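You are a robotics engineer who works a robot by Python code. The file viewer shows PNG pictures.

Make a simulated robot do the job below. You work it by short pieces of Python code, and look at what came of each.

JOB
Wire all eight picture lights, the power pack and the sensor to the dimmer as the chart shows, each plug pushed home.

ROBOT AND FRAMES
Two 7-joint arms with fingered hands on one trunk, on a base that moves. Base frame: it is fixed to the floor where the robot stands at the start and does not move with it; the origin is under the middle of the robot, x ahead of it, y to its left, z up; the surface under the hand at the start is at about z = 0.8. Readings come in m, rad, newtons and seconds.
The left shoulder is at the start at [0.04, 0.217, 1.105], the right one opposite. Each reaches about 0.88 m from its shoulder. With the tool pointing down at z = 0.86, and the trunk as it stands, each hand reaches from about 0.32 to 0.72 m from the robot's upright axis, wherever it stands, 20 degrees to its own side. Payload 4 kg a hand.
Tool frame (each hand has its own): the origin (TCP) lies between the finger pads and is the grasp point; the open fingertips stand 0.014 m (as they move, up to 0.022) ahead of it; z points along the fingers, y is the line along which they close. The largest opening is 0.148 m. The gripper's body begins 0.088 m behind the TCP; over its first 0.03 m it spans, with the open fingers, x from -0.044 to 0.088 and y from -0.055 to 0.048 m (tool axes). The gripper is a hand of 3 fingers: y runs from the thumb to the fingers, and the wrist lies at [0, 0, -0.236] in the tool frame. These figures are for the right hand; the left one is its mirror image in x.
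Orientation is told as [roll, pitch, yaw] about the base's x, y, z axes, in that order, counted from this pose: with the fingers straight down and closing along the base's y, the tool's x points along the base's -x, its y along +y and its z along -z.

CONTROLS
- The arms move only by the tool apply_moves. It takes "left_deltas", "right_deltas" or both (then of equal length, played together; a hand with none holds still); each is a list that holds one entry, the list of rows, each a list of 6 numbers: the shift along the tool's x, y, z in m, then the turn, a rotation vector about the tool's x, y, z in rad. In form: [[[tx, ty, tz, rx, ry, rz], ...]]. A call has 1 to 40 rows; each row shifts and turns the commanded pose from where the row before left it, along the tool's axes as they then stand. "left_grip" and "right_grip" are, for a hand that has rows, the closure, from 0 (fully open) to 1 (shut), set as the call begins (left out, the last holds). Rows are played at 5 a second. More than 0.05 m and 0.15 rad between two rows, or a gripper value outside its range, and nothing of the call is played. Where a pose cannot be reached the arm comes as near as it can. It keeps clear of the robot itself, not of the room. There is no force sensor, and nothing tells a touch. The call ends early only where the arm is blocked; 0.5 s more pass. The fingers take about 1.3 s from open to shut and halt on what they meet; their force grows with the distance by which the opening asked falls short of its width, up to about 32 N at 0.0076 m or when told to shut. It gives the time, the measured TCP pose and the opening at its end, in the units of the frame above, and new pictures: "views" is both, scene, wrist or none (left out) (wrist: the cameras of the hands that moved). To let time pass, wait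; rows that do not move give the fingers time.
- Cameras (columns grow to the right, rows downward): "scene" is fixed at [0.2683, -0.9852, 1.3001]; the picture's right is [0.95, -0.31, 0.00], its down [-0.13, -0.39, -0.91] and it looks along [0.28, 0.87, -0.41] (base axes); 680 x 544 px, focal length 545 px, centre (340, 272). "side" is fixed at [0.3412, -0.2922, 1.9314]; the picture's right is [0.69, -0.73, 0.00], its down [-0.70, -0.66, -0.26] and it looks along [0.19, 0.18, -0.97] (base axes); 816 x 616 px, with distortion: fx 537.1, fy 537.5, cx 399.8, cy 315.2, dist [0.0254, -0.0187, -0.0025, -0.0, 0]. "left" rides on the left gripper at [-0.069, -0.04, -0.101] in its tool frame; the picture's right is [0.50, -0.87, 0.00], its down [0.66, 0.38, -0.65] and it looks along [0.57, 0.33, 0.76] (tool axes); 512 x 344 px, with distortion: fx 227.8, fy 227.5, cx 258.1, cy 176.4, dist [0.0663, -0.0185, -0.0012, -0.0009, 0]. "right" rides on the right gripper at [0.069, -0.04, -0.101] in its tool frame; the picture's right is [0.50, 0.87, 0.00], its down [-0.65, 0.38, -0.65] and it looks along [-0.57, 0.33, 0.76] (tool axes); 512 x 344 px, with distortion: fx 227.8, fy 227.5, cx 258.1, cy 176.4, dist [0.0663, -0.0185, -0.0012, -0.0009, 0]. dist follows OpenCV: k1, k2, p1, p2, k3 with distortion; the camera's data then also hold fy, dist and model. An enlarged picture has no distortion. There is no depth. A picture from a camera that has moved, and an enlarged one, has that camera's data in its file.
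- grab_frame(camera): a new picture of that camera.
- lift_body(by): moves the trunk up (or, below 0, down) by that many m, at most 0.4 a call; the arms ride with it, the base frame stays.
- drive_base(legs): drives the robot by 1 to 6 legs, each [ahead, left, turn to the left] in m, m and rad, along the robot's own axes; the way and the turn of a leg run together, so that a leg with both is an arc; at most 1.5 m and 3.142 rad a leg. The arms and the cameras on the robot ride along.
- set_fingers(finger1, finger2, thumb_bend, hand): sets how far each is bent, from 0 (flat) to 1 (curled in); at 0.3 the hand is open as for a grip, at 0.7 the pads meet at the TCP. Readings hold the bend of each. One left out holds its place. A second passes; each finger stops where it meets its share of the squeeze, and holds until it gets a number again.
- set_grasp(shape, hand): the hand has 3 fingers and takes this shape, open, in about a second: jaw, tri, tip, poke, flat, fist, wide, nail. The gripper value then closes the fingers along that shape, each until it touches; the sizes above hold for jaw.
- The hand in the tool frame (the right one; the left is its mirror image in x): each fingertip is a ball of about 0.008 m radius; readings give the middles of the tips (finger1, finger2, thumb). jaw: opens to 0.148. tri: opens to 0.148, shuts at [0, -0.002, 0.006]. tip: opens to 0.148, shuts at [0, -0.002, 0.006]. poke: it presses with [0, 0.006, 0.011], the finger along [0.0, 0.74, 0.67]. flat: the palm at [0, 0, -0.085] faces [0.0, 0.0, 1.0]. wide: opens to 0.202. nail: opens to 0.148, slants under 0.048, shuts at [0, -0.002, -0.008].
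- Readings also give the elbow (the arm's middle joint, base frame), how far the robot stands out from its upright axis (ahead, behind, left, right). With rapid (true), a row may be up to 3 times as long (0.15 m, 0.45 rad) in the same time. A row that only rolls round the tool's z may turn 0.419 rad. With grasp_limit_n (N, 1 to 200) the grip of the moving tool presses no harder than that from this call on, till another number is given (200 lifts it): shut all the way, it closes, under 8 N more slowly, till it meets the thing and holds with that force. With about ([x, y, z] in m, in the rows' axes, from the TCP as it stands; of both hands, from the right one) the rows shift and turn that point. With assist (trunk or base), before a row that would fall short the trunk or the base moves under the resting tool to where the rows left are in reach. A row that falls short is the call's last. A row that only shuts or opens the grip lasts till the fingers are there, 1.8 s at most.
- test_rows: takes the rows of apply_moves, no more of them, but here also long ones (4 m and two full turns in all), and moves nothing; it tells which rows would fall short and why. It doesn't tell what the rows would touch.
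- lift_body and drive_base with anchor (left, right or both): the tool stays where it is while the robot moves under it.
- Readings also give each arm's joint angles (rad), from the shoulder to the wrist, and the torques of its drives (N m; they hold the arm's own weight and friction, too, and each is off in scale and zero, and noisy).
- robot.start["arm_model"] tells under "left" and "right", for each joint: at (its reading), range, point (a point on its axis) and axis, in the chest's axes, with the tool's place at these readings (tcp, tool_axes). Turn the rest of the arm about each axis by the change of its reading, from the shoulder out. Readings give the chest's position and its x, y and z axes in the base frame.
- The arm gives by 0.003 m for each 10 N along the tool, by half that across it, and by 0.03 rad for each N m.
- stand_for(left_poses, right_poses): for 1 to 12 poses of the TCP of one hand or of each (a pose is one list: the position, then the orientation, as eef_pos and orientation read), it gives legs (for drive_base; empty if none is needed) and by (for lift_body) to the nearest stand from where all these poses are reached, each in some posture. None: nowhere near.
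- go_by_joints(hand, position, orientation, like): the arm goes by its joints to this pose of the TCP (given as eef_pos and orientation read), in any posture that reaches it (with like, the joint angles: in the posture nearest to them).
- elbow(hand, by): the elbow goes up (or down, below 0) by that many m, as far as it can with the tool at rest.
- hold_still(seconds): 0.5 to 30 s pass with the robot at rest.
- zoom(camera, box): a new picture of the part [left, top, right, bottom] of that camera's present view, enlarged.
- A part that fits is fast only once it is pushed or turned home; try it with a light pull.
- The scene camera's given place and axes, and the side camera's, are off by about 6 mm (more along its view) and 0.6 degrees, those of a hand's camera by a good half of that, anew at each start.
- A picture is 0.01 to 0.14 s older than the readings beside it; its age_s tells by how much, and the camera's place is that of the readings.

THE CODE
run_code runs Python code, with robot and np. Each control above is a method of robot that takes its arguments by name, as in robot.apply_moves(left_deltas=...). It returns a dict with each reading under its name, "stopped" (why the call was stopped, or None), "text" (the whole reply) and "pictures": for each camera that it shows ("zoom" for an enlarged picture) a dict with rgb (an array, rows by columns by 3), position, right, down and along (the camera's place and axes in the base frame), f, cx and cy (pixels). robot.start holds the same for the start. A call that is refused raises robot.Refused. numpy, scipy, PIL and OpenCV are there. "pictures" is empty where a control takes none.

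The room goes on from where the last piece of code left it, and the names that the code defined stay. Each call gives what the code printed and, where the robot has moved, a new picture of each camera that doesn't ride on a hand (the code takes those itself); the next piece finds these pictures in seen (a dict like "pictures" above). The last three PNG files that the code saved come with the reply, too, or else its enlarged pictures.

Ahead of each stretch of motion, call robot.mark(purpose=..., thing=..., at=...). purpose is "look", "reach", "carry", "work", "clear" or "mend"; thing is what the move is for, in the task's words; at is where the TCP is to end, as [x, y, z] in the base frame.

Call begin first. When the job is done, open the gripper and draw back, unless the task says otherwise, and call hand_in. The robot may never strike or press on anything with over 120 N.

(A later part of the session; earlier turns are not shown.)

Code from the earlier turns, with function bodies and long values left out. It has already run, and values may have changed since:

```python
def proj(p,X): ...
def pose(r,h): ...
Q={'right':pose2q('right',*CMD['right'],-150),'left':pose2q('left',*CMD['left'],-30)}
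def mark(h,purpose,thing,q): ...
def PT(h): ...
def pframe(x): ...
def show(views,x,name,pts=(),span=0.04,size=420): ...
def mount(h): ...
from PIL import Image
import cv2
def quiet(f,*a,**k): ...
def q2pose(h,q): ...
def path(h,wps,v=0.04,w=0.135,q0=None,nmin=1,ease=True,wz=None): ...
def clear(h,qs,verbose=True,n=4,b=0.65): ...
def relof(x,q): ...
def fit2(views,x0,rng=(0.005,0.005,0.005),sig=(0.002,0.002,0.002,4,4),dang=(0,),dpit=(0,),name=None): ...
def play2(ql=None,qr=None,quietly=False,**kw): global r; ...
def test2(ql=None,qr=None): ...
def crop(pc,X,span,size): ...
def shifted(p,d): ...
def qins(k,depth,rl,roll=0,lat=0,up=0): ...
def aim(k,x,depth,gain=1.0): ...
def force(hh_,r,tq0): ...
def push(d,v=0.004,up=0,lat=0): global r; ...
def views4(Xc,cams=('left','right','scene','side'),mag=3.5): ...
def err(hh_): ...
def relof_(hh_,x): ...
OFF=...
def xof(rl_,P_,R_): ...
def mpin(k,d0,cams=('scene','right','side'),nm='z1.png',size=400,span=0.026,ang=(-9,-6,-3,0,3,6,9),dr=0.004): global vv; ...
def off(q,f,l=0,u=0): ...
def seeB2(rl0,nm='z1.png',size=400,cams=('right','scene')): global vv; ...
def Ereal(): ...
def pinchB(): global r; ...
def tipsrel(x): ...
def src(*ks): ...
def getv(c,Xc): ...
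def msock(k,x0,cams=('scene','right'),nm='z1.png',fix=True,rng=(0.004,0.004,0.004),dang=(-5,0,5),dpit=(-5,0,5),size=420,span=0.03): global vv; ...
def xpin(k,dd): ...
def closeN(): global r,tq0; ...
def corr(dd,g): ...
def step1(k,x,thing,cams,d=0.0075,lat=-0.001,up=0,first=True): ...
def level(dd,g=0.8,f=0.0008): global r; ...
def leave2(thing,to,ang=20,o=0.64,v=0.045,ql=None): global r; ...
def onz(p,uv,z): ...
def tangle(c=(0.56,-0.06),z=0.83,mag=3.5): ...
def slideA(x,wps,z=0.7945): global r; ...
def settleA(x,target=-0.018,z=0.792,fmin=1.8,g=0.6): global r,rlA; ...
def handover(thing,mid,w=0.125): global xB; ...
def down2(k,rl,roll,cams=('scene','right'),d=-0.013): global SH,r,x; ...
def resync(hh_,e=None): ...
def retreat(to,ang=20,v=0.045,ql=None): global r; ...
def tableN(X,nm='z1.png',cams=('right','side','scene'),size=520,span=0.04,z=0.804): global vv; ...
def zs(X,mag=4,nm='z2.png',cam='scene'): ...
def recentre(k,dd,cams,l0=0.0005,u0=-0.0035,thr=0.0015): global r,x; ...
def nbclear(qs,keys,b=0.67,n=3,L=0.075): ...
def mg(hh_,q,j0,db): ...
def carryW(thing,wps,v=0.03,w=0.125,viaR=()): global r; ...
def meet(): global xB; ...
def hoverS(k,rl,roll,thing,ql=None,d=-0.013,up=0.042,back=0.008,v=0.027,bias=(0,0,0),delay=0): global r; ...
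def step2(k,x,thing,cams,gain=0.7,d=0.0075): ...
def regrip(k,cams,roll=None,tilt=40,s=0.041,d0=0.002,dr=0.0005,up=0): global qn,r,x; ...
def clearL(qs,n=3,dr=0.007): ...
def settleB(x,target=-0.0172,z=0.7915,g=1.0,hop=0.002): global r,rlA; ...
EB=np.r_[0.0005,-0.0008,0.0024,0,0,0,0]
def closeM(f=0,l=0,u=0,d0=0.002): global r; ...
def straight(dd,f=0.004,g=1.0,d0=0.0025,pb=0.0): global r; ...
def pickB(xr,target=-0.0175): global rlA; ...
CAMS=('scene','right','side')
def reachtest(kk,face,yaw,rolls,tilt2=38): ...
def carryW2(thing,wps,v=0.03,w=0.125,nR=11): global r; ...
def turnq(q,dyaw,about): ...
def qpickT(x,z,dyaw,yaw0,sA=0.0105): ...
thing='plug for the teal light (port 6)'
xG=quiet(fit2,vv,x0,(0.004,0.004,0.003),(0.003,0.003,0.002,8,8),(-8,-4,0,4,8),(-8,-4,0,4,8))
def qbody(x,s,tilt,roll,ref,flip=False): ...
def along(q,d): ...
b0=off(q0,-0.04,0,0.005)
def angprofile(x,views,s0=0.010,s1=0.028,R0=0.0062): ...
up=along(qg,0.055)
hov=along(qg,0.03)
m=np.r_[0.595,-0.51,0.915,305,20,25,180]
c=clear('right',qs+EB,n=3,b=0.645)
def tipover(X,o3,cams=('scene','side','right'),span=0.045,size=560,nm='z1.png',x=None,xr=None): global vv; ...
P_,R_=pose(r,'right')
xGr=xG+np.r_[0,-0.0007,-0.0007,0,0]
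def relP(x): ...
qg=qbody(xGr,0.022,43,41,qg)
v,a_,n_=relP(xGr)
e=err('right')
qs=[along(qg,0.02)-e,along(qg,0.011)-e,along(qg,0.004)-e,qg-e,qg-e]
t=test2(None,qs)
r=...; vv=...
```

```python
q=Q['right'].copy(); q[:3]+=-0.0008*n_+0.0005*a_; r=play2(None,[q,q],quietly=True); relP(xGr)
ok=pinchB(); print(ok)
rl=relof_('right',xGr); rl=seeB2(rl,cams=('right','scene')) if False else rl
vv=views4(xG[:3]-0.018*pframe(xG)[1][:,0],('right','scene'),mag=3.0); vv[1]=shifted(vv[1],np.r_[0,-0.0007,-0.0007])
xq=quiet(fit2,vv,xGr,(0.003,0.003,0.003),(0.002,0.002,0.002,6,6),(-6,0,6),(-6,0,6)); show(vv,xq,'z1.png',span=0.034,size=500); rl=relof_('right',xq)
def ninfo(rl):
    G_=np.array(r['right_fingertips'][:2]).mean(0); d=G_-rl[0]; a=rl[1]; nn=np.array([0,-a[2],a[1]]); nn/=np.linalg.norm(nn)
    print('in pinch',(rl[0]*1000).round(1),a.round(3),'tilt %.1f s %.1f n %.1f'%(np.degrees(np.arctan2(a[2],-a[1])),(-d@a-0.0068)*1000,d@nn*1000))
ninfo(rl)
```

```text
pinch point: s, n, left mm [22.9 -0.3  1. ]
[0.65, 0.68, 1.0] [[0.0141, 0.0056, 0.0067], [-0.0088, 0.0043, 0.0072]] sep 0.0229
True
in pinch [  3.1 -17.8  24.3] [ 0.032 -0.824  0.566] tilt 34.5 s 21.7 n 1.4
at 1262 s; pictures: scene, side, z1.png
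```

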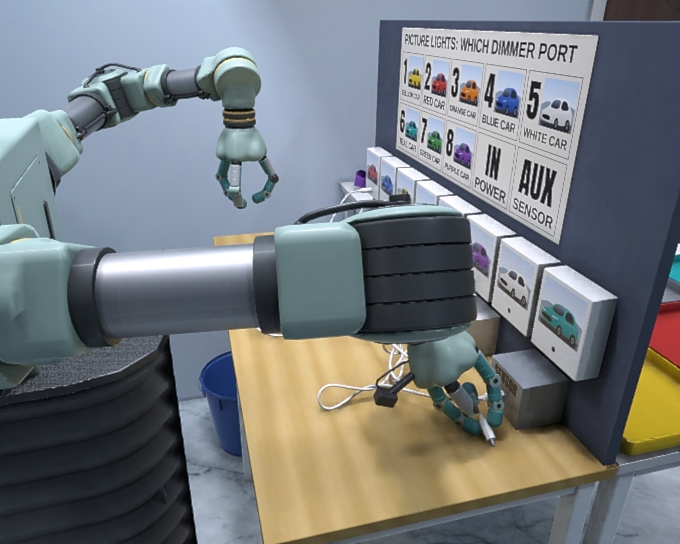

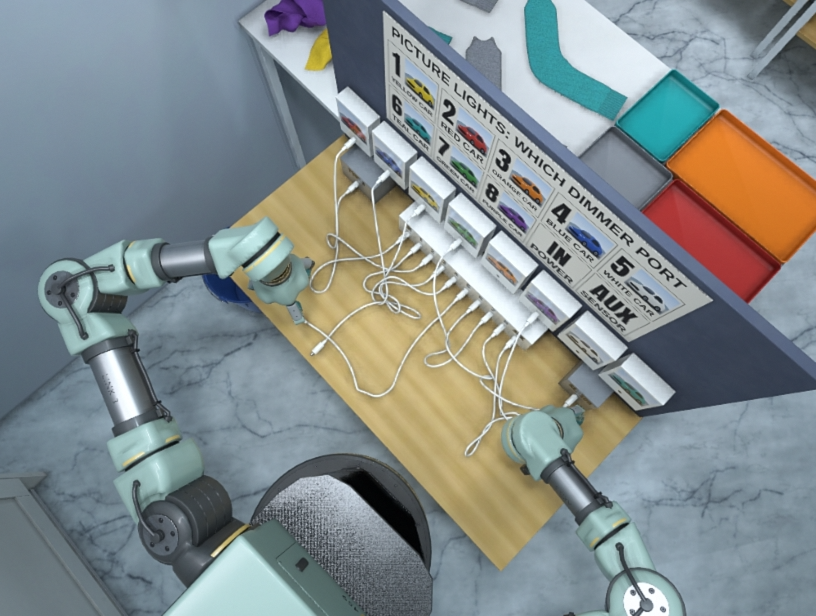

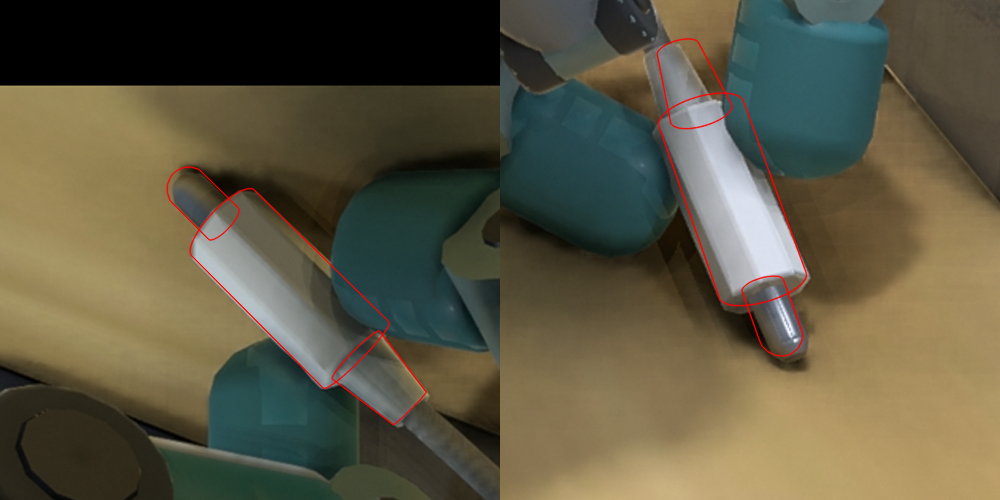

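```python
vs=views4(xG[:3]-0.018*pframe(xG)[1][:,0],('right','scene','side'),mag=3.0)
xs_=quiet(fit2,vs[1:2],xG,(0.002,0.002,0.001),(0.001,0.001,0.0005,3,3),(-4,0,4),(-4,0,4)); print(xs_.round(4))
xq=quiet(fit2,vs[:1],xs_+np.r_[-0.0005,-0.0007,-0.0007,0,0],(0.003,0.003,0.003),(0.0015,0.0015,0.0015,1.5,1.5)); print(xq.round(4)); show([shifted(vs[0],xs_[:3]-xq[:3]),vs[1]],xs_,'z1.png',span=0.034,size=500)
rl=relof_('right',xq); ninfo(rl)
k='teal'; roll=12; q0=Q['right'].copy()
pre=qins(k,-0.017,rl,roll)-EB-np.r_[0,0,0.002,0,0,0,0]; mid=qins(k,-0.04,rl,roll,up=0.0); print(pre.round(3))
wp=[along(q0,0.022)+np.r_[0,0,0.008,0,0,0,0],np.r_[0.603,-0.495,0.885,285,16,28,180],np.r_[0.618,-0.503,0.912,335,33,16,180],mid,pre]
qr=path('right',wp,v=0.025,w=0.135); qr=np.vstack([qr,qr[-1:]]); print(len(qr),test2(None,np.vstack([qr,[off(pre,0.025)]]))[:250]); clear('right',qr[1:]+EB,n=4,b=0.67); nbclear(qr[1:]+EB,['sensor'],n=2,L=0.05)
```

```text
[  0.6283  -0.5246   0.8011 -88.6094  32.5247]
[  0.6265  -0.5239   0.8029 -88.502   32.0323]
in pinch [  3.9 -16.3  24.1] [ 0.01  -0.694  0.72 ] tilt 46.1 s 20.3 n -3.5
[  0.661  -0.502   0.914 357.606  46.195  12.    180.   ]
18 every row is in reach
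clear [('f20', 'sensor', 32), ('f21', 'sensor', 35), ('f10', 'table', 38), ('f10', 'sensor', 43)]
neigh [(('fT1', 'sensor'), 15), (('f10', 'sensor'), 16)]
at 1262 s; pictures: scene, side, z1.png
```

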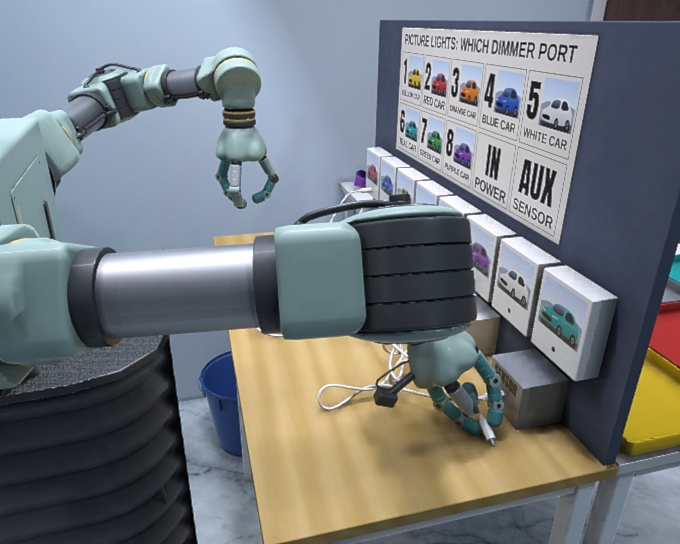

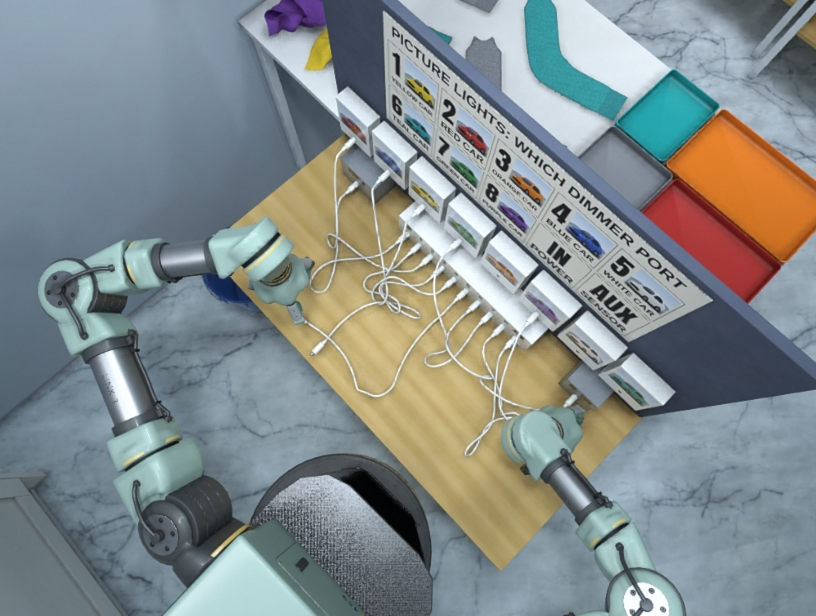

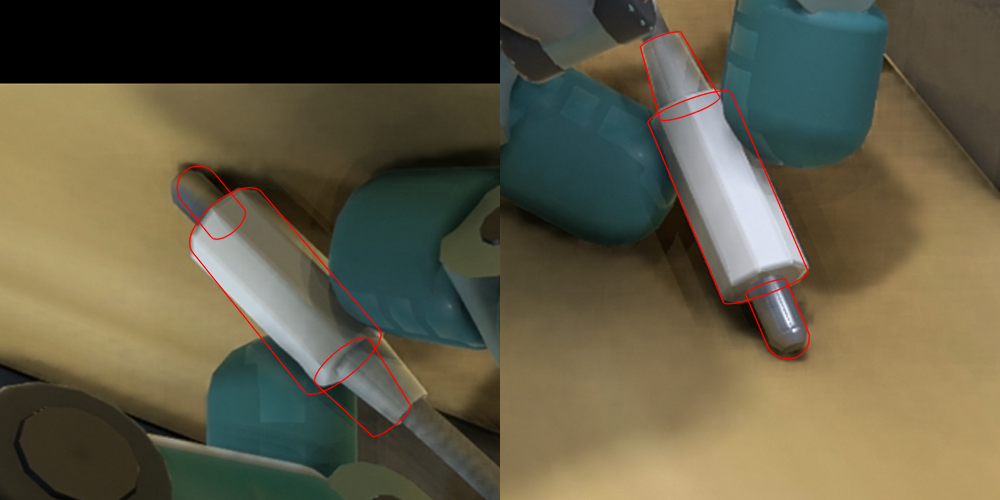

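```python
x1=quiet(fit2,vs[:1],xGr,(0.003,0.003,0.003),(0.002,0.002,0.002,6,6),(-6,0,6),(-6,0,6))
def plane(p,x):
    o,G=pframe(x); n=np.cross(o-p['position'],G[:,0]); return n/np.linalg.norm(n)
a=np.cross(plane(vs[0],x1),plane(vs[1],xs_)); a/=np.linalg.norm(a); a*=np.sign(a@pframe(xG)[1][:,0]); ang=np.r_[np.degrees(np.arctan2(a[1],a[0])),-np.degrees(np.arcsin(a[2]))]; print(ang)
ray=xs_[:3]-vs[1]['position']; ball=xs_[:3]+ray*(0.8031-xs_[2])/ray[2]; xs2=np.r_[ball,ang]
xs2=quiet(fit2,vs[1:2],xs2,(0.001,0.001,0),(0.001,0.001,0.0002,0.5,0.5)); xq=quiet(fit2,vs[:1],xs2+np.r_[-0.0003,-0.0007,-0.0007,0,0],(0.002,0.002,0.002),(0.0015,0.0015,0.0015,0.5,0.5)); print(xs2.round(4),xq.round(4))
show([shifted(vs[0],xs2[:3]-xq[:3]),vs[1]],xs2,'z1.png',span=0.034,size=500); rl=relof_('right',xq); ninfo(rl)
```

```text
[-92.9144  25.5823]
[  0.6268  -0.5264   0.8031 -92.8525  25.5552] [  0.6263  -0.5251   0.8037 -92.8622  25.5724]
in pinch [  3.1 -17.5  23.8] [-0.012 -0.781  0.625] tilt 38.7 s 21.3 n -0.9
at 1262 s; pictures: z1.png
```

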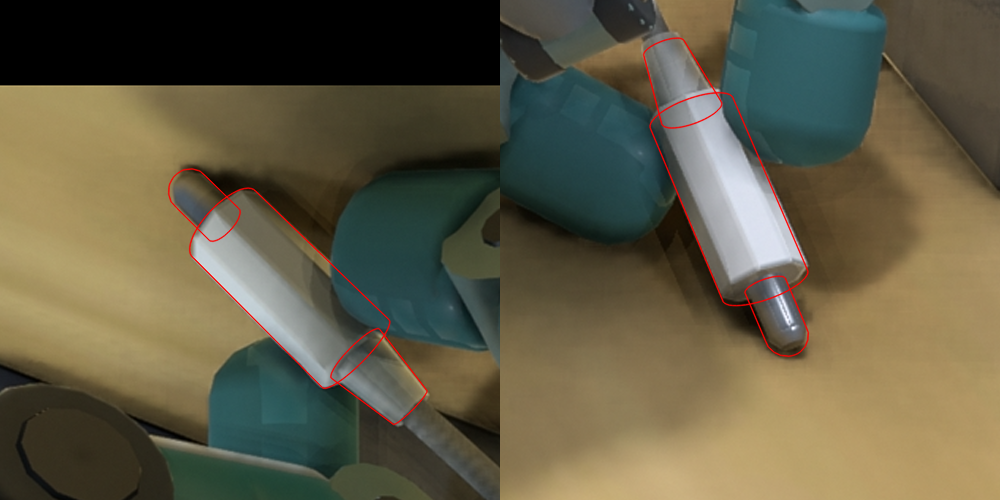

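```python
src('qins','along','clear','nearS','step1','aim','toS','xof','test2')
k='teal'; roll=12
q0=Q['right'].copy(); pre=qins(k,-0.017,rl,roll)-EB-np.r_[0,0,0.002,0,0,0,0] if np.size(EB)==7 else None
print(EB,pre)
```

```text
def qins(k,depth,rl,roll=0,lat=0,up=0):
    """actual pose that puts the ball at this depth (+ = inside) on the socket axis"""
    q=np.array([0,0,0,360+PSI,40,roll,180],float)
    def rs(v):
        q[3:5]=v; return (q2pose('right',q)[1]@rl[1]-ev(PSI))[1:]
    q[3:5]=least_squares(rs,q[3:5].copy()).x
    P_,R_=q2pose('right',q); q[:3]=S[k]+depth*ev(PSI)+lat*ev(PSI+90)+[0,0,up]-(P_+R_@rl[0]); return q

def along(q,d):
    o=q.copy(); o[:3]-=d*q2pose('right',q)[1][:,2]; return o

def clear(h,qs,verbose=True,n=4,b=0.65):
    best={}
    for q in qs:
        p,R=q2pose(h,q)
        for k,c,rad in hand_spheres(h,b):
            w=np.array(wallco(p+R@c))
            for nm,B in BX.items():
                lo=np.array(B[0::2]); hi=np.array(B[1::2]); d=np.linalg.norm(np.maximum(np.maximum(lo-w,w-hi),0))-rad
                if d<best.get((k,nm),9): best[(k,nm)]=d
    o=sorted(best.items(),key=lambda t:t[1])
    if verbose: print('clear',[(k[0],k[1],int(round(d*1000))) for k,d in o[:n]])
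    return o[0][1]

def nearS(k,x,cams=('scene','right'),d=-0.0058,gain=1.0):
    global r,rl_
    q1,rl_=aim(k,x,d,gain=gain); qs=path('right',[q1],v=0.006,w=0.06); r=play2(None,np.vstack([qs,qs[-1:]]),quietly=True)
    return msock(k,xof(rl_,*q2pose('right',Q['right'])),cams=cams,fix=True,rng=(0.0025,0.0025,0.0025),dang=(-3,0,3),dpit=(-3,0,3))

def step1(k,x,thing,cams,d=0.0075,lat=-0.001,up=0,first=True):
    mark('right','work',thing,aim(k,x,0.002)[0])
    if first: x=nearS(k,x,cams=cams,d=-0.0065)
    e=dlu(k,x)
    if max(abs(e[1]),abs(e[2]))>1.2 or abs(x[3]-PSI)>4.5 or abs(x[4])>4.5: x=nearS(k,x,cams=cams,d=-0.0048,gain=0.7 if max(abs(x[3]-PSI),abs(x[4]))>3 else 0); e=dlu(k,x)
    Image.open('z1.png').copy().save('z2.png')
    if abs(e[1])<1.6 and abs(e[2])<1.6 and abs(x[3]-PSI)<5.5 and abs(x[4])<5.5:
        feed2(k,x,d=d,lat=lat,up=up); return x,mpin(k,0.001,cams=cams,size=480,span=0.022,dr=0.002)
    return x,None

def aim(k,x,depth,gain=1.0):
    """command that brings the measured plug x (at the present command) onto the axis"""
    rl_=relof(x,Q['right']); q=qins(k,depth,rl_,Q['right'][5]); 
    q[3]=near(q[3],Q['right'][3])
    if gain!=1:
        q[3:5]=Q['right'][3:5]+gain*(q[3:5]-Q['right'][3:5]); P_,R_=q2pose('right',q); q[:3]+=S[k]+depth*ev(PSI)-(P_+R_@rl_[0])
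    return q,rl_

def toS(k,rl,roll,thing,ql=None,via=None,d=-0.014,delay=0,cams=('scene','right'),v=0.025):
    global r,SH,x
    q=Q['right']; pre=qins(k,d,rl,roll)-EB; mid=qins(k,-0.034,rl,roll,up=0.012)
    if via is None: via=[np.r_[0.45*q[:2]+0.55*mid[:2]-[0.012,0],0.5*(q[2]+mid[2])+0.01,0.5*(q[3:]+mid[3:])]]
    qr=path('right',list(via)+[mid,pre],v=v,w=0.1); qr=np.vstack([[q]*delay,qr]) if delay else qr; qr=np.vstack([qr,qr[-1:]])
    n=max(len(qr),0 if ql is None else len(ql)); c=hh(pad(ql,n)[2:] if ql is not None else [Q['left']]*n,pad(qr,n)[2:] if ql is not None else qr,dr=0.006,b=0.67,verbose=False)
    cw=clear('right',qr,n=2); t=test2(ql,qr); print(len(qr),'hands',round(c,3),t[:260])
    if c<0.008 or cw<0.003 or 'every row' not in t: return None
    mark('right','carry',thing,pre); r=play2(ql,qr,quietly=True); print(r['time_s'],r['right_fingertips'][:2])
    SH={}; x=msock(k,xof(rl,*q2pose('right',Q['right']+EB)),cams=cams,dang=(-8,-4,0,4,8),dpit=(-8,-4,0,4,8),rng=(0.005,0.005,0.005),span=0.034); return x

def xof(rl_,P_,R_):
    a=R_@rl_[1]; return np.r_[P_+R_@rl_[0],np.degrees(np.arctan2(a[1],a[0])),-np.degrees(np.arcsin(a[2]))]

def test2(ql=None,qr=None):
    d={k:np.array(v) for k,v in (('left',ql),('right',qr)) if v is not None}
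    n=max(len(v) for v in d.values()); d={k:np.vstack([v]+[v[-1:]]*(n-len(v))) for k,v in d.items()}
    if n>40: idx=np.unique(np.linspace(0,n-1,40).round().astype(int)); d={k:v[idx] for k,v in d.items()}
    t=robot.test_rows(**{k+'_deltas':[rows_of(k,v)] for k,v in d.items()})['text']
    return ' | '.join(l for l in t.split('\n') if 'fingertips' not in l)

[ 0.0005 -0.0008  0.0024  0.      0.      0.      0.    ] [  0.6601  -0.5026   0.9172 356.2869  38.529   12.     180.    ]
at 1262 s; pictures: none, as the robot has not moved
```

```python
mid=qins(k,-0.04,rl,roll,up=0)
wp=[along(q0,0.022)+np.r_[0,0,0.008,0,0,0,0],np.r_[0.603,-0.495,0.885,285,16,28,180],np.r_[0.618,-0.503,0.912,335,33,16,180],mid,pre]
qr=path('right',wp,v=0.025,w=0.135); print(len(qr),np.round(mid,3)); print(test2(None,qr)[:400]); clear('right',qr)
P_,R_=q2pose('right',Q['right']+EB); x=xof(rl,P_,R_); print(x)
ims=[]
for c in ('scene','side'):
    p=getv(c,x[:3]); ims.append(crop(p,x[:3]-0.015*pframe(x)[1][:,0],0.06,500)['rgb'])
p=robot.grab_frame(camera='right')['pictures']['right']['rgb']; ims.append(cv2.resize(p,(744,500)))
Image.fromarray(np.hstack(ims)).save('z1.png')
```

```text
17 [  0.638  -0.502   0.922 356.287  38.529  12.    180.   ]
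every row is in reach
clear [('f10', 'table', 10), ('f21', 'sensor', 16), ('f11', 'table', 16), ('f20', 'sensor', 19)]
[  0.6252  -0.5239   0.8014 -92.428   25.9047]
at 1262 s; pictures: scene, side, z1.png
```

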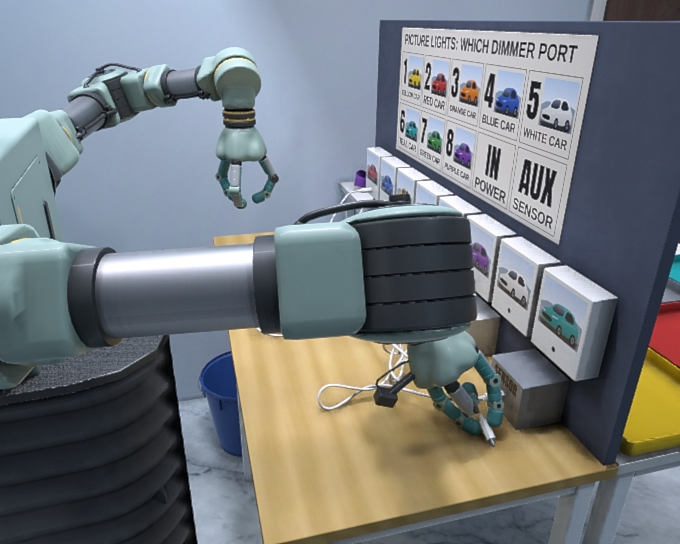

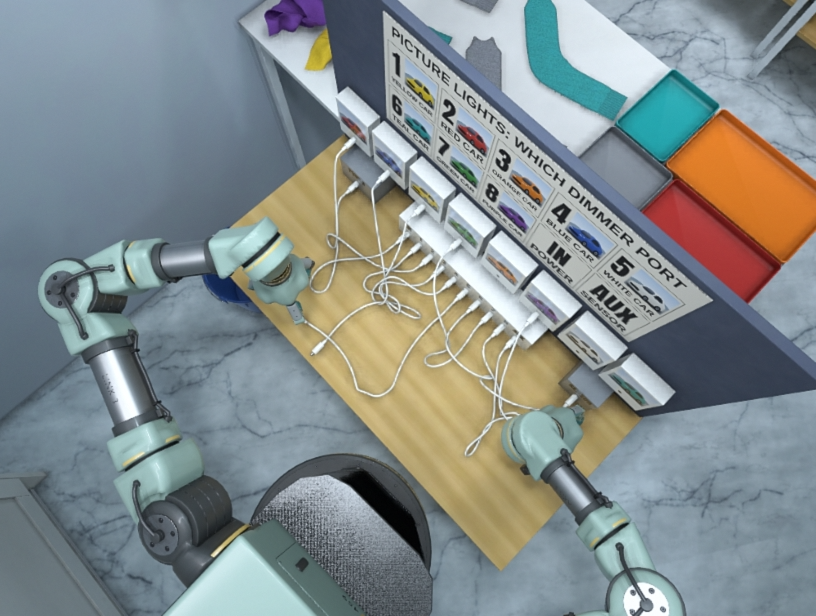

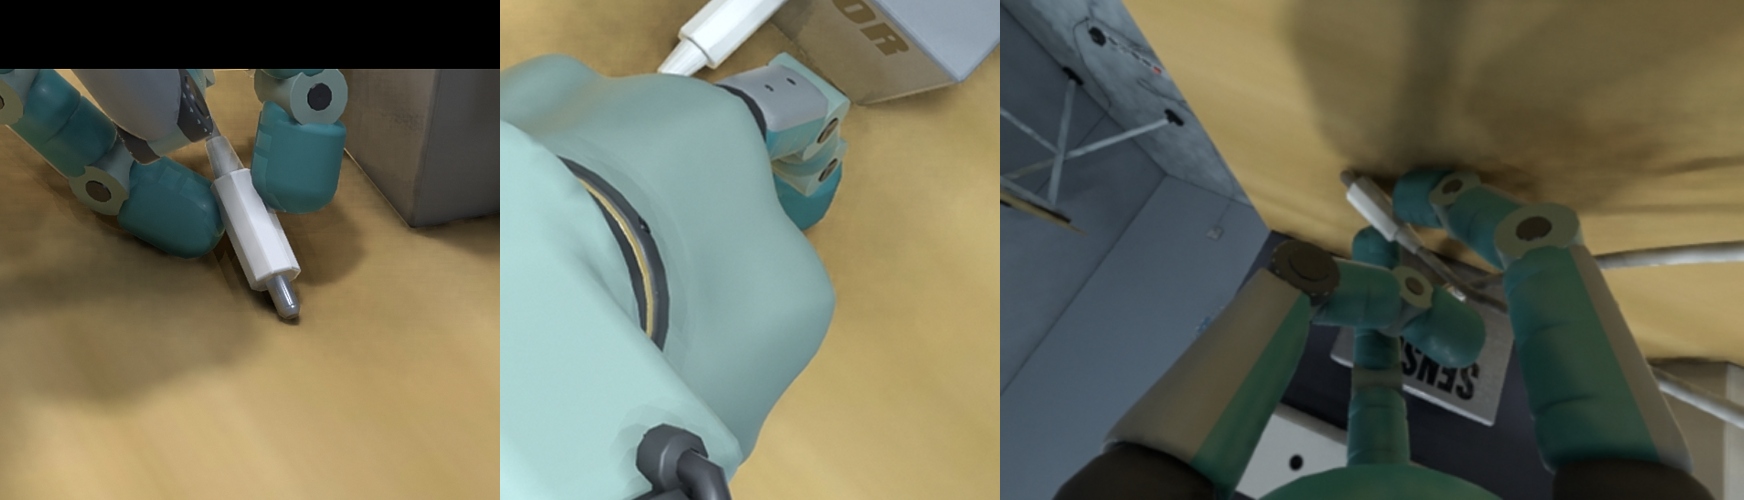

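```python
mark('right','carry',thing,pre); r=play2(None,np.vstack([qr,qr[-1:]]))
t=np.array(r['right_fingertips'][:2]); print('sep',t[0,0]-t[1,0])
SH={}; x=msock(k,xof(rl,*q2pose('right',Q['right']+EB)),cams=CAMS,dang=(-8,-4,0,4,8),dpit=(-8,-4,0,4,8),rng=(0.005,0.005,0.005),span=0.034)
```

```text
right t 1265.8 rows 18 err [ 0.  -3.6  4.5] [-1.  7.  2.] q [ 2.01  0.6  -2.21  1.83 -2.3   0.93  1.41] [0.62, 0.71, 1.0]
sep 0.021900000000000003
scene shift [ 0.2 -0.1 -0. ] ; right shift [ 0.5 -0.4 -0.2] ; side shift [ 0.1 -0.3 -0. ] ; ball (depth,left,up) [-17.7  -8.7   0.3] yaw err -10.0 pitch -8.2
at 1266 s; pictures: scene, side, z1.png
```

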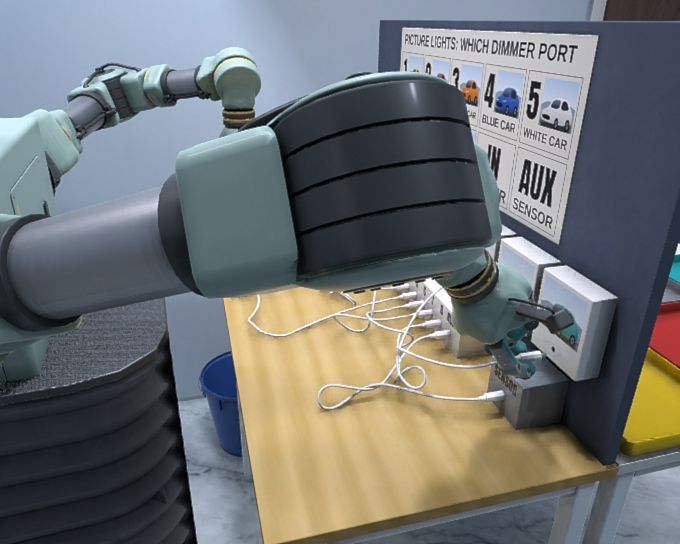

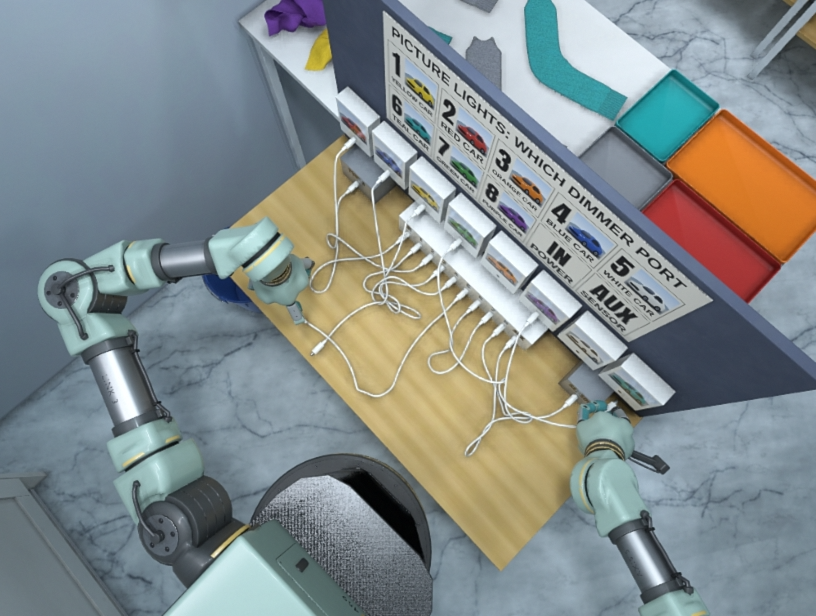

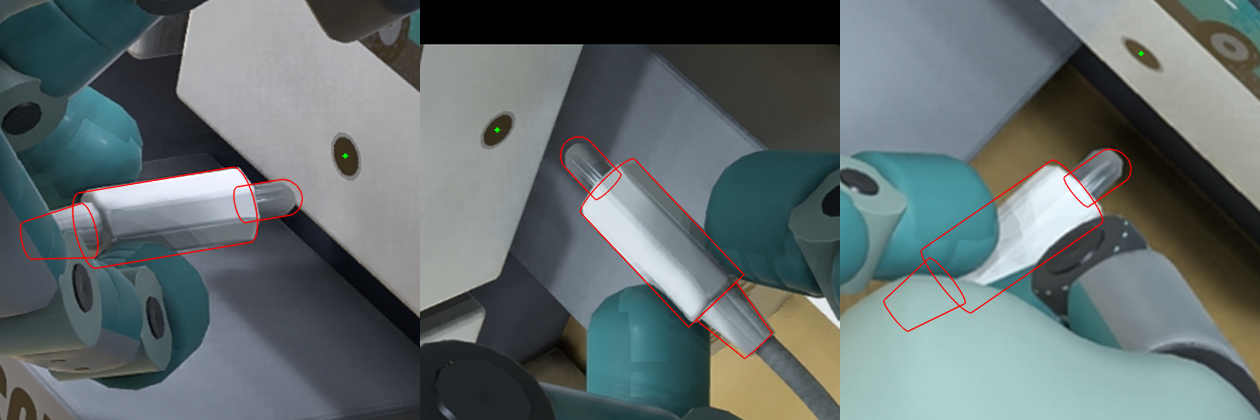

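```python
x=msock(k,x,cams=CAMS,dang=(-8,-4,0,4,8),dpit=(-8,-4,0,4,8),rng=(0.003,0.003,0.003),span=0.034)
rl2=relof(x,Q['right']+EB); ninfo(rl2)
for g in (1,0.7):
    qa=aim(k,x,-0.0065,gain=g)[0]; print(np.round(qa,4)); print(test2(None,[qa,off(qa,0.015)])[:200]); clear('right',[qa+EB,off(qa+EB,0.009)],n=2)
print(r['right_fingertips'],r['right_bend'])
```

```text
scene shift [ 0.1 -0.1 -0.1] ; right shift [ 0.5 -0.4 -0.2] ; side shift [ 0.  -0.3 -0. ] ; ball (depth,left,up) [-17.8  -7.4  -1. ] yaw err -2.0 pitch -0.8
in pinch [ 10.1 -18.5  21.3] [ 0.019 -0.794  0.608] tilt 37.5 s 21.4 n -3.1
[  0.6713  -0.4969   0.9186 358.141   37.6968  12.     180.    ]
every row is in reach
clear [('thumbk', 'lights', 17), ('f10', 'lights', 27)]
[  0.6714  -0.4966   0.9185 357.5848  37.9465  12.     180.    ]
every row is in reach
clear [('thumbk', 'lights', 17), ('f10', 'lights', 27)]
[[0.0175, 0.0089, 0.0095], [-0.0044, 0.0025, 0.0038], [0.0, 0.0282, -0.0387]] [0.62, 0.71, 1.0]
at 1266 s; pictures: scene, side, z1.png
```

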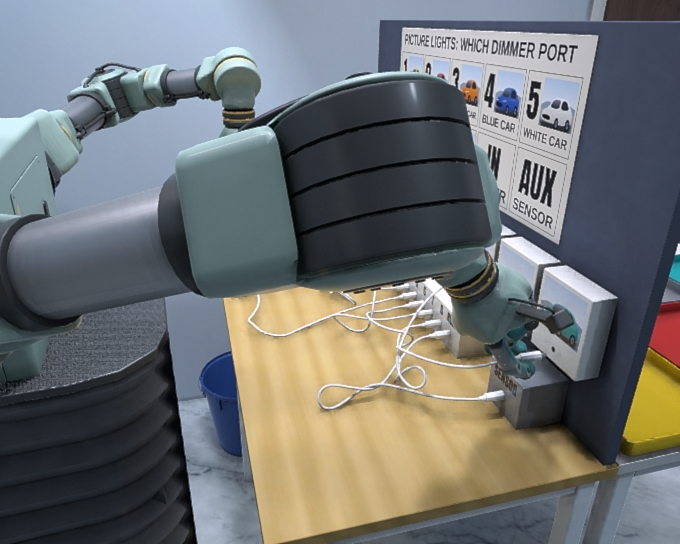

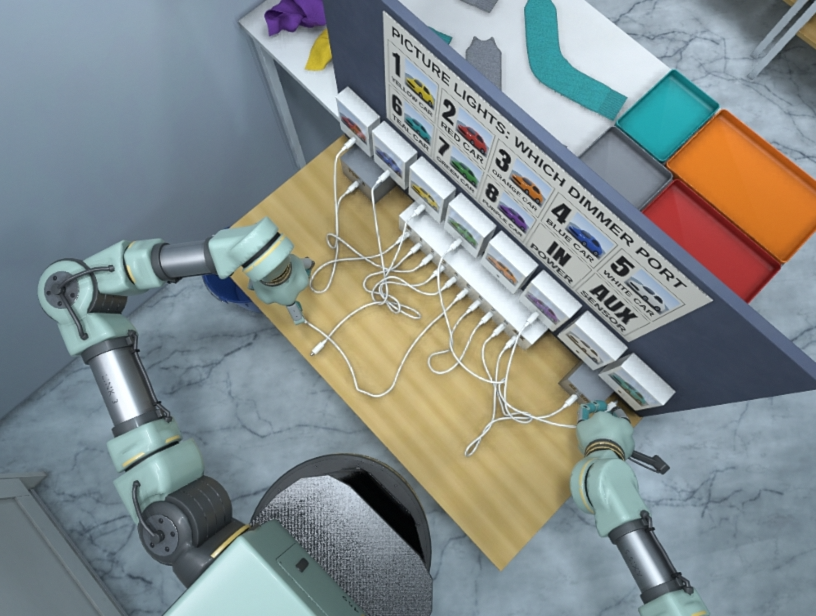

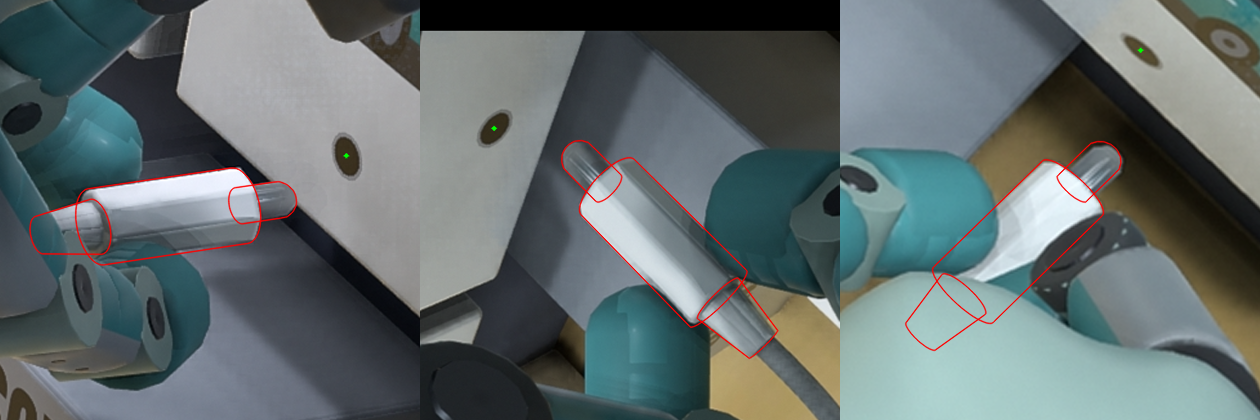

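```python
x,dd=step2(k,x,thing,CAMS,d=0.007); print(r['right_fingertips'],r['right_bend'])
```

```text
scene shift [ 0.2 -0.1 -0. ] ; right shift [ 0.8 -0.6 -0.4] ; side shift [ 0.1 -0.2 -0. ] ; ball (depth,left,up) [-6.1 -0.6  0.2] yaw err -2.6 pitch -2.9
[1.995, 0.574, -2.199, 1.766, -2.231, 0.895, 1.339]
[[0.0187, 0.0107, 0.0085], [-0.004, 0.0047, 0.0044]] F [ 6.2 -0.7  1.6]
depth 1.0 mm (home 6.8) yaw err -0.7 pitch -2.6
[[0.0187, 0.0107, 0.0085], [-0.004, 0.0047, 0.0044], [0.0, 0.0282, -0.0387]] [0.61, 0.71, 1.0]
at 1268 s; pictures: scene, side, z2.png, z1.png
```

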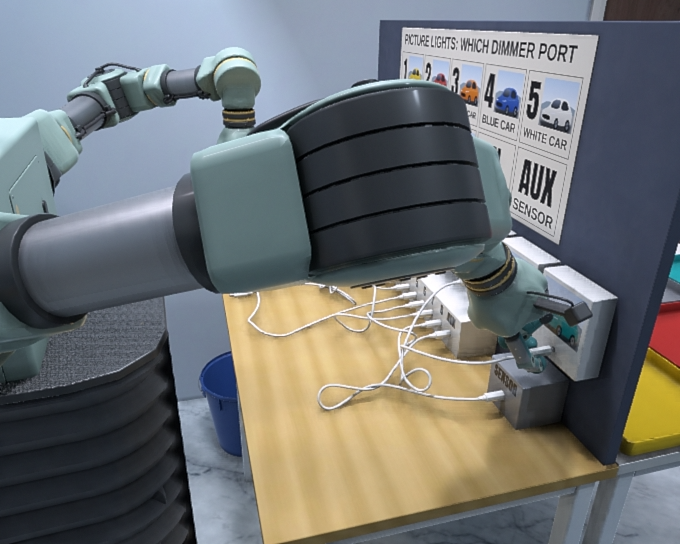

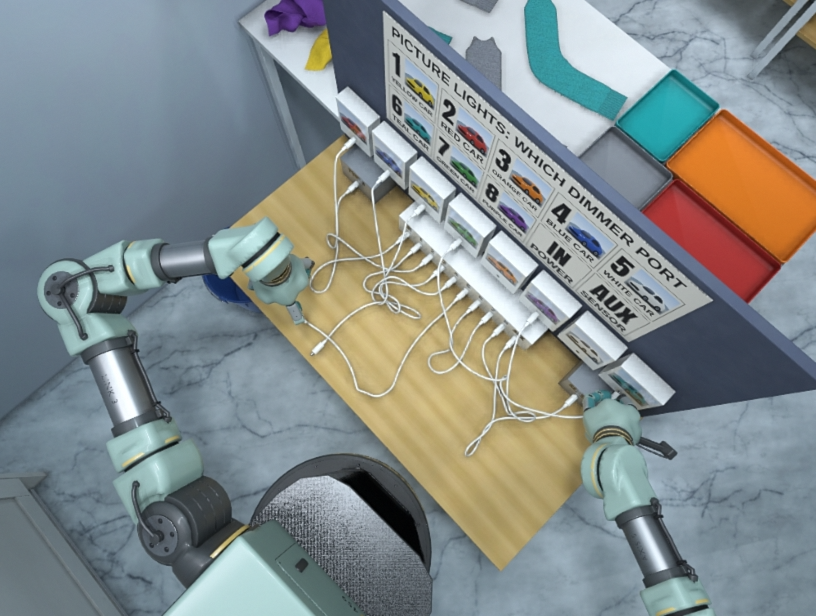

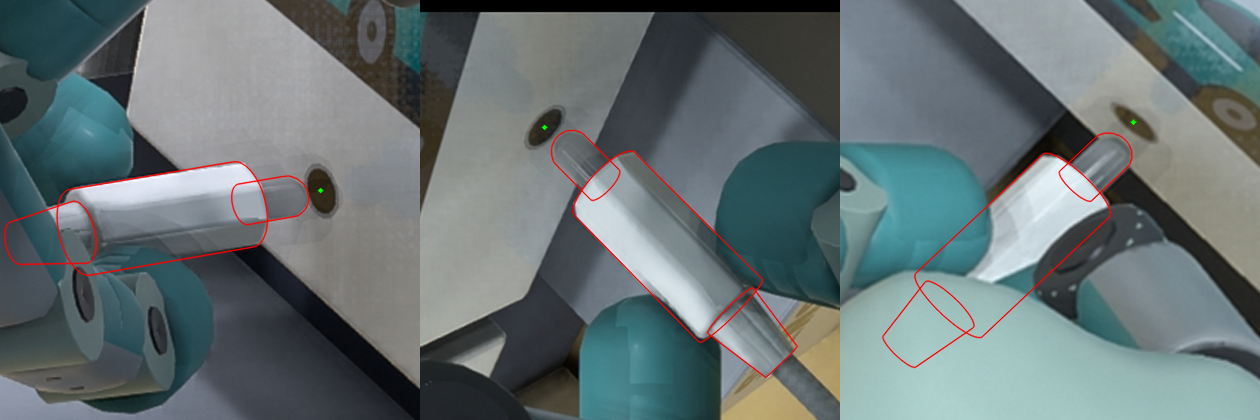

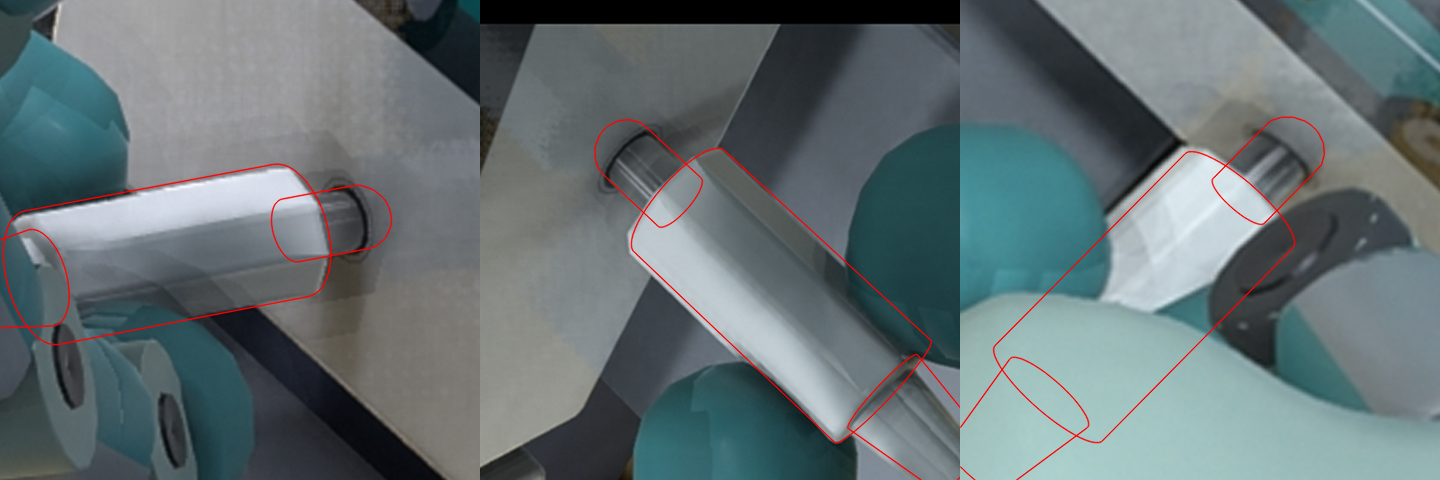

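```python
push(0.0025,v=0.003,up=0.0005); dd=mpin(k,0.002,cams=CAMS,dr=0.002,ang=(-6,-3,0,3,6),size=480,span=0.03); print(r['right_bend'],err('right')*1000)
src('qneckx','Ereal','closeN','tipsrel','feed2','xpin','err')
```

```text
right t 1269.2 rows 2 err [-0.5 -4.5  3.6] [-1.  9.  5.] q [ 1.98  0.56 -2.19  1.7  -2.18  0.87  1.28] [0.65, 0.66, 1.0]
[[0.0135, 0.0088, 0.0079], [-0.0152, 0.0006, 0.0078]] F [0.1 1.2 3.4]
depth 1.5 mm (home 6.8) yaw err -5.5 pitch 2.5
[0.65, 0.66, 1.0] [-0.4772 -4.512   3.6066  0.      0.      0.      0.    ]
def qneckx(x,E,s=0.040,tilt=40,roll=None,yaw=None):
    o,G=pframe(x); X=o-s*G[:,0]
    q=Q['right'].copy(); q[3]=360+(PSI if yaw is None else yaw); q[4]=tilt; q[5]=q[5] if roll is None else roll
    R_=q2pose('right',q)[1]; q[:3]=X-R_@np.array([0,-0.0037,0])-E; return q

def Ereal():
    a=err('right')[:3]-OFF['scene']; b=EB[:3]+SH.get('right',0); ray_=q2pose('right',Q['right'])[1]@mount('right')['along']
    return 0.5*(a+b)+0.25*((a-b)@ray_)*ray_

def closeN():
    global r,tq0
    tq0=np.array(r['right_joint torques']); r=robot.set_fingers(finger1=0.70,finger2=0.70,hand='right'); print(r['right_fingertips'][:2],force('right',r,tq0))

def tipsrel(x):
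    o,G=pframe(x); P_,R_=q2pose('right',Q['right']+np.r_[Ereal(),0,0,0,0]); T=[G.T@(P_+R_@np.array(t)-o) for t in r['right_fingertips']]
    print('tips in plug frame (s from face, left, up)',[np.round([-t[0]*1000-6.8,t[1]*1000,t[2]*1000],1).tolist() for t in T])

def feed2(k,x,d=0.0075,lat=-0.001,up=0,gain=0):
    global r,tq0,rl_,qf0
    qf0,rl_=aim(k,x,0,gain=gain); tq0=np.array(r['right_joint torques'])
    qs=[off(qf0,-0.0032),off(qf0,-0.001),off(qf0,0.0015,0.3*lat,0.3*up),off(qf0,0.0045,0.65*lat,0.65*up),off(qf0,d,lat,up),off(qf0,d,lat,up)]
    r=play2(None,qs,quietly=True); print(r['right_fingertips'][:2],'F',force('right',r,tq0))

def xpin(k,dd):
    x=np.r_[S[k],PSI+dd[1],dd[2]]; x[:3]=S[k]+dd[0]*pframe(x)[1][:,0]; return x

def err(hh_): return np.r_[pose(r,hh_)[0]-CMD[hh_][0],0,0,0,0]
at 1269 s; pictures: scene, side, z1.png
```

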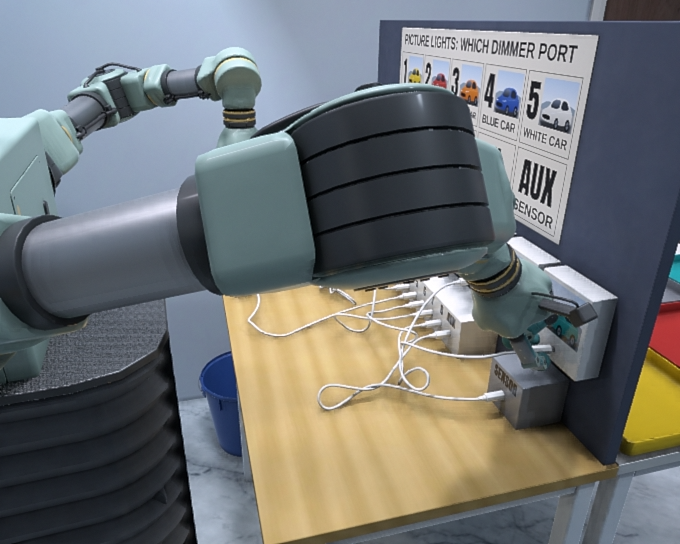

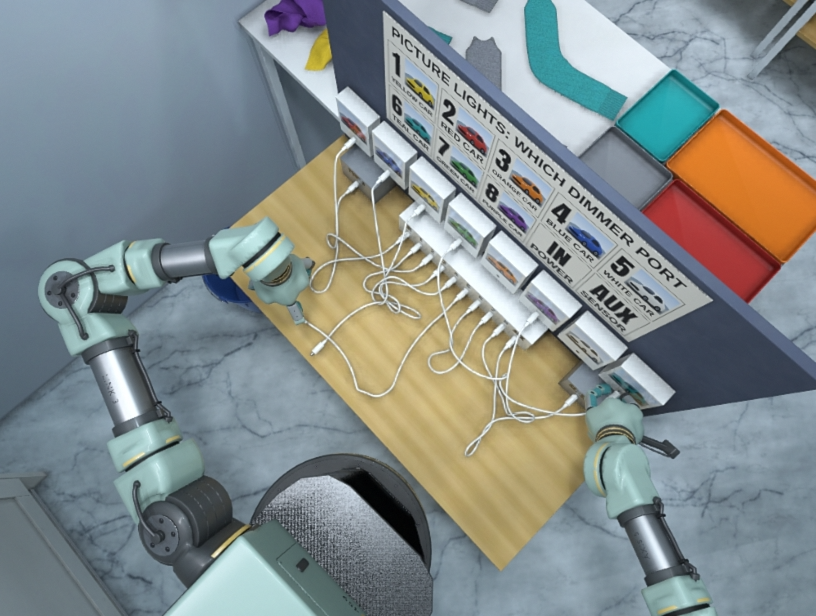

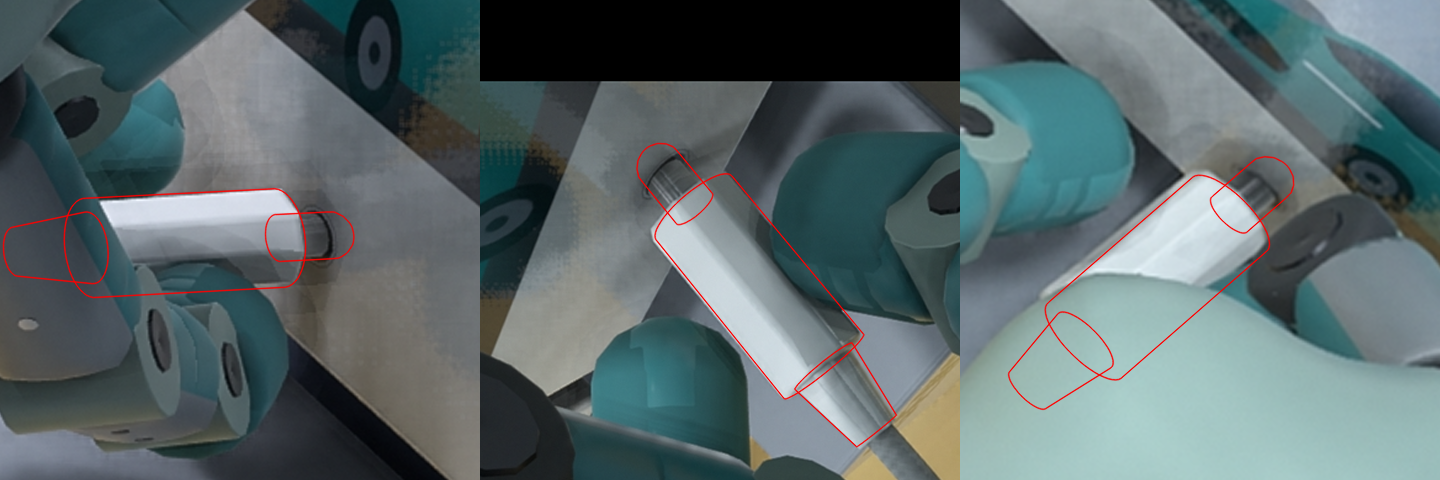

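```python
g=robot.grab_frame(camera='right'); print({a:b for a,b in g.items() if a not in('pictures','text')}); print(r['text'][:1500])
x=xpin(k,dd); tipsrel(x)
Image.fromarray(cv2.resize(g['pictures']['right']['rgb'],None,fx=2,fy=2,interpolation=cv2.INTER_CUBIC)).save('z1.png')
```

```text
{'stopped': None, 'taken': ''}
time_s: 1269.2
left_eef_pos: [0.4146, 0.0536, 0.9695]
left_orientation: [0.0, -0.007, 1.679]
left_finger_gap: 0.0274
left_shape: nail
left_bend: [0.67, 0.68, 0.55]
left_fingertips: [[-0.0187, 0.011, -0.0075], [0.0176, 0.0114, -0.008], [0.0, -0.0215, -0.0082]]
left_joint angles: [2.009, 1.276, -1.763, 2.012, -2.107, 2.14, 0.105]
left_joint torques: [16.99, -5.88, 7.72, 1.27, -0.08, 0.16, 0.15]
left_elbow: [0.1871, 0.213, 1.1634]
right_eef_pos: [0.6884, -0.5043, 0.9313]
right_orientation: [-0.659, -0.206, 1.519]
right_finger_gap: 0.0394
right_shape: fingers
right_bend: [0.65, 0.66, 1.0]
right_fingertips: [[0.0135, 0.0088, 0.0079], [-0.0152, 0.0006, 0.0078], [0.0001, 0.0272, -0.0411]]
right_joint angles: [1.977, 0.559, -2.19, 1.696, -2.18, 0.874, 1.283]
right_joint torques: [19.77, -2.04, 6.16, -2.49, -0.52, -0.82, 0.05]
right_elbow: [0.3696, -0.7324, 1.2188]
right joints allow a turn about the tool's z of: [2.443, -4.538]
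trunk travel left (down, up): [-0.278, 0.227]
robot x, y, heading: [0.0266, -0.3384, 0.002]
stands out: [0.682, 0.276, 0.628, 0.468]
chest position: [0.0284, -0.3417, 1.108]
chest axes: [[1.0, 0.0015, -0.0041], [-0.0015, 1.0, -0.0005], [0.0041, 0.0005, 1.0]]
tips in plug frame (s from face, left, up) [[15.9, -6.9, -6.8], [12.8, 20.6, 4.3], [62.3, -4.2, 20.7]]
at 1269 s; pictures: z1.png
```

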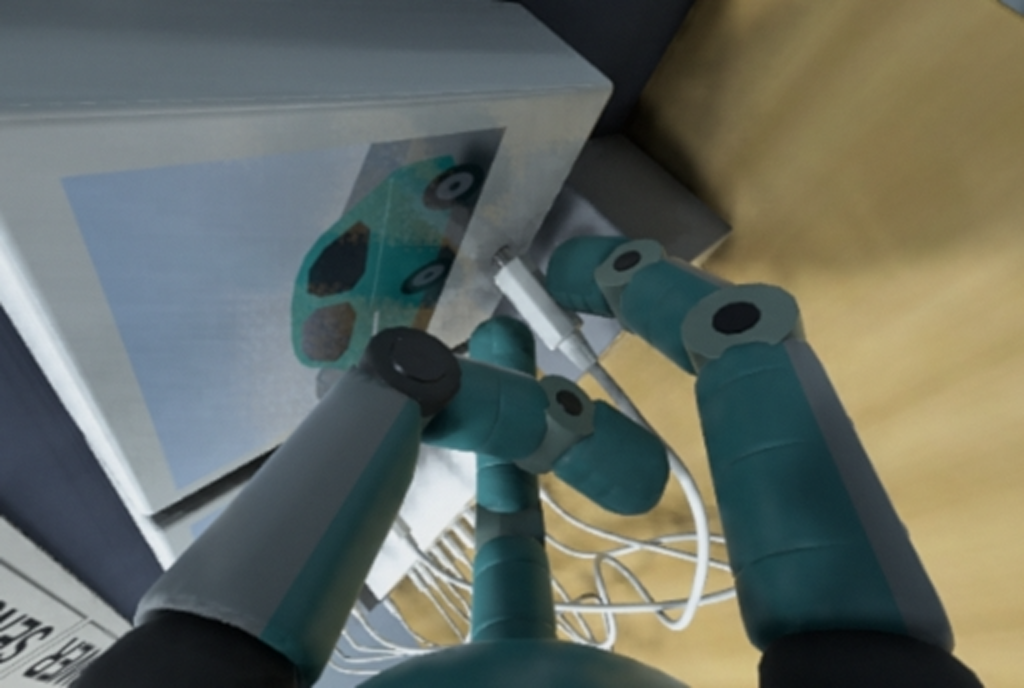

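```python
mark('right','work',thing,Q['right'])
r=robot.set_fingers(finger1=0.638,finger2=0.638,hand='right'); AN=(-12,-9,-6,-3,0,3,6,9,12)
dd=mpin(k,0.0015,cams=CAMS,size=480,span=0.03,dr=0.001,ang=AN); x=xpin(k,dd); tipsrel(x); print(r['right_fingertips'],err('right')*1000,Ereal()*1000)
```

```text
depth 1.7 mm (home 6.8) yaw err -6.9 pitch -0.7
tips in plug frame (s from face, left, up) [[18.0, -11.0, -5.1], [21.7, 22.2, 2.2], [59.6, -5.0, 21.8]]
[[0.0161, 0.0109, 0.0058], [-0.0181, 0.0104, 0.006], [-0.0006, 0.0287, -0.0378]] [ 1.0228 -5.612   4.6066  0.      0.      0.      0.    ] [-0.1776 -3.5172  3.7175]
at 1271 s; pictures: scene, side, z1.png
```

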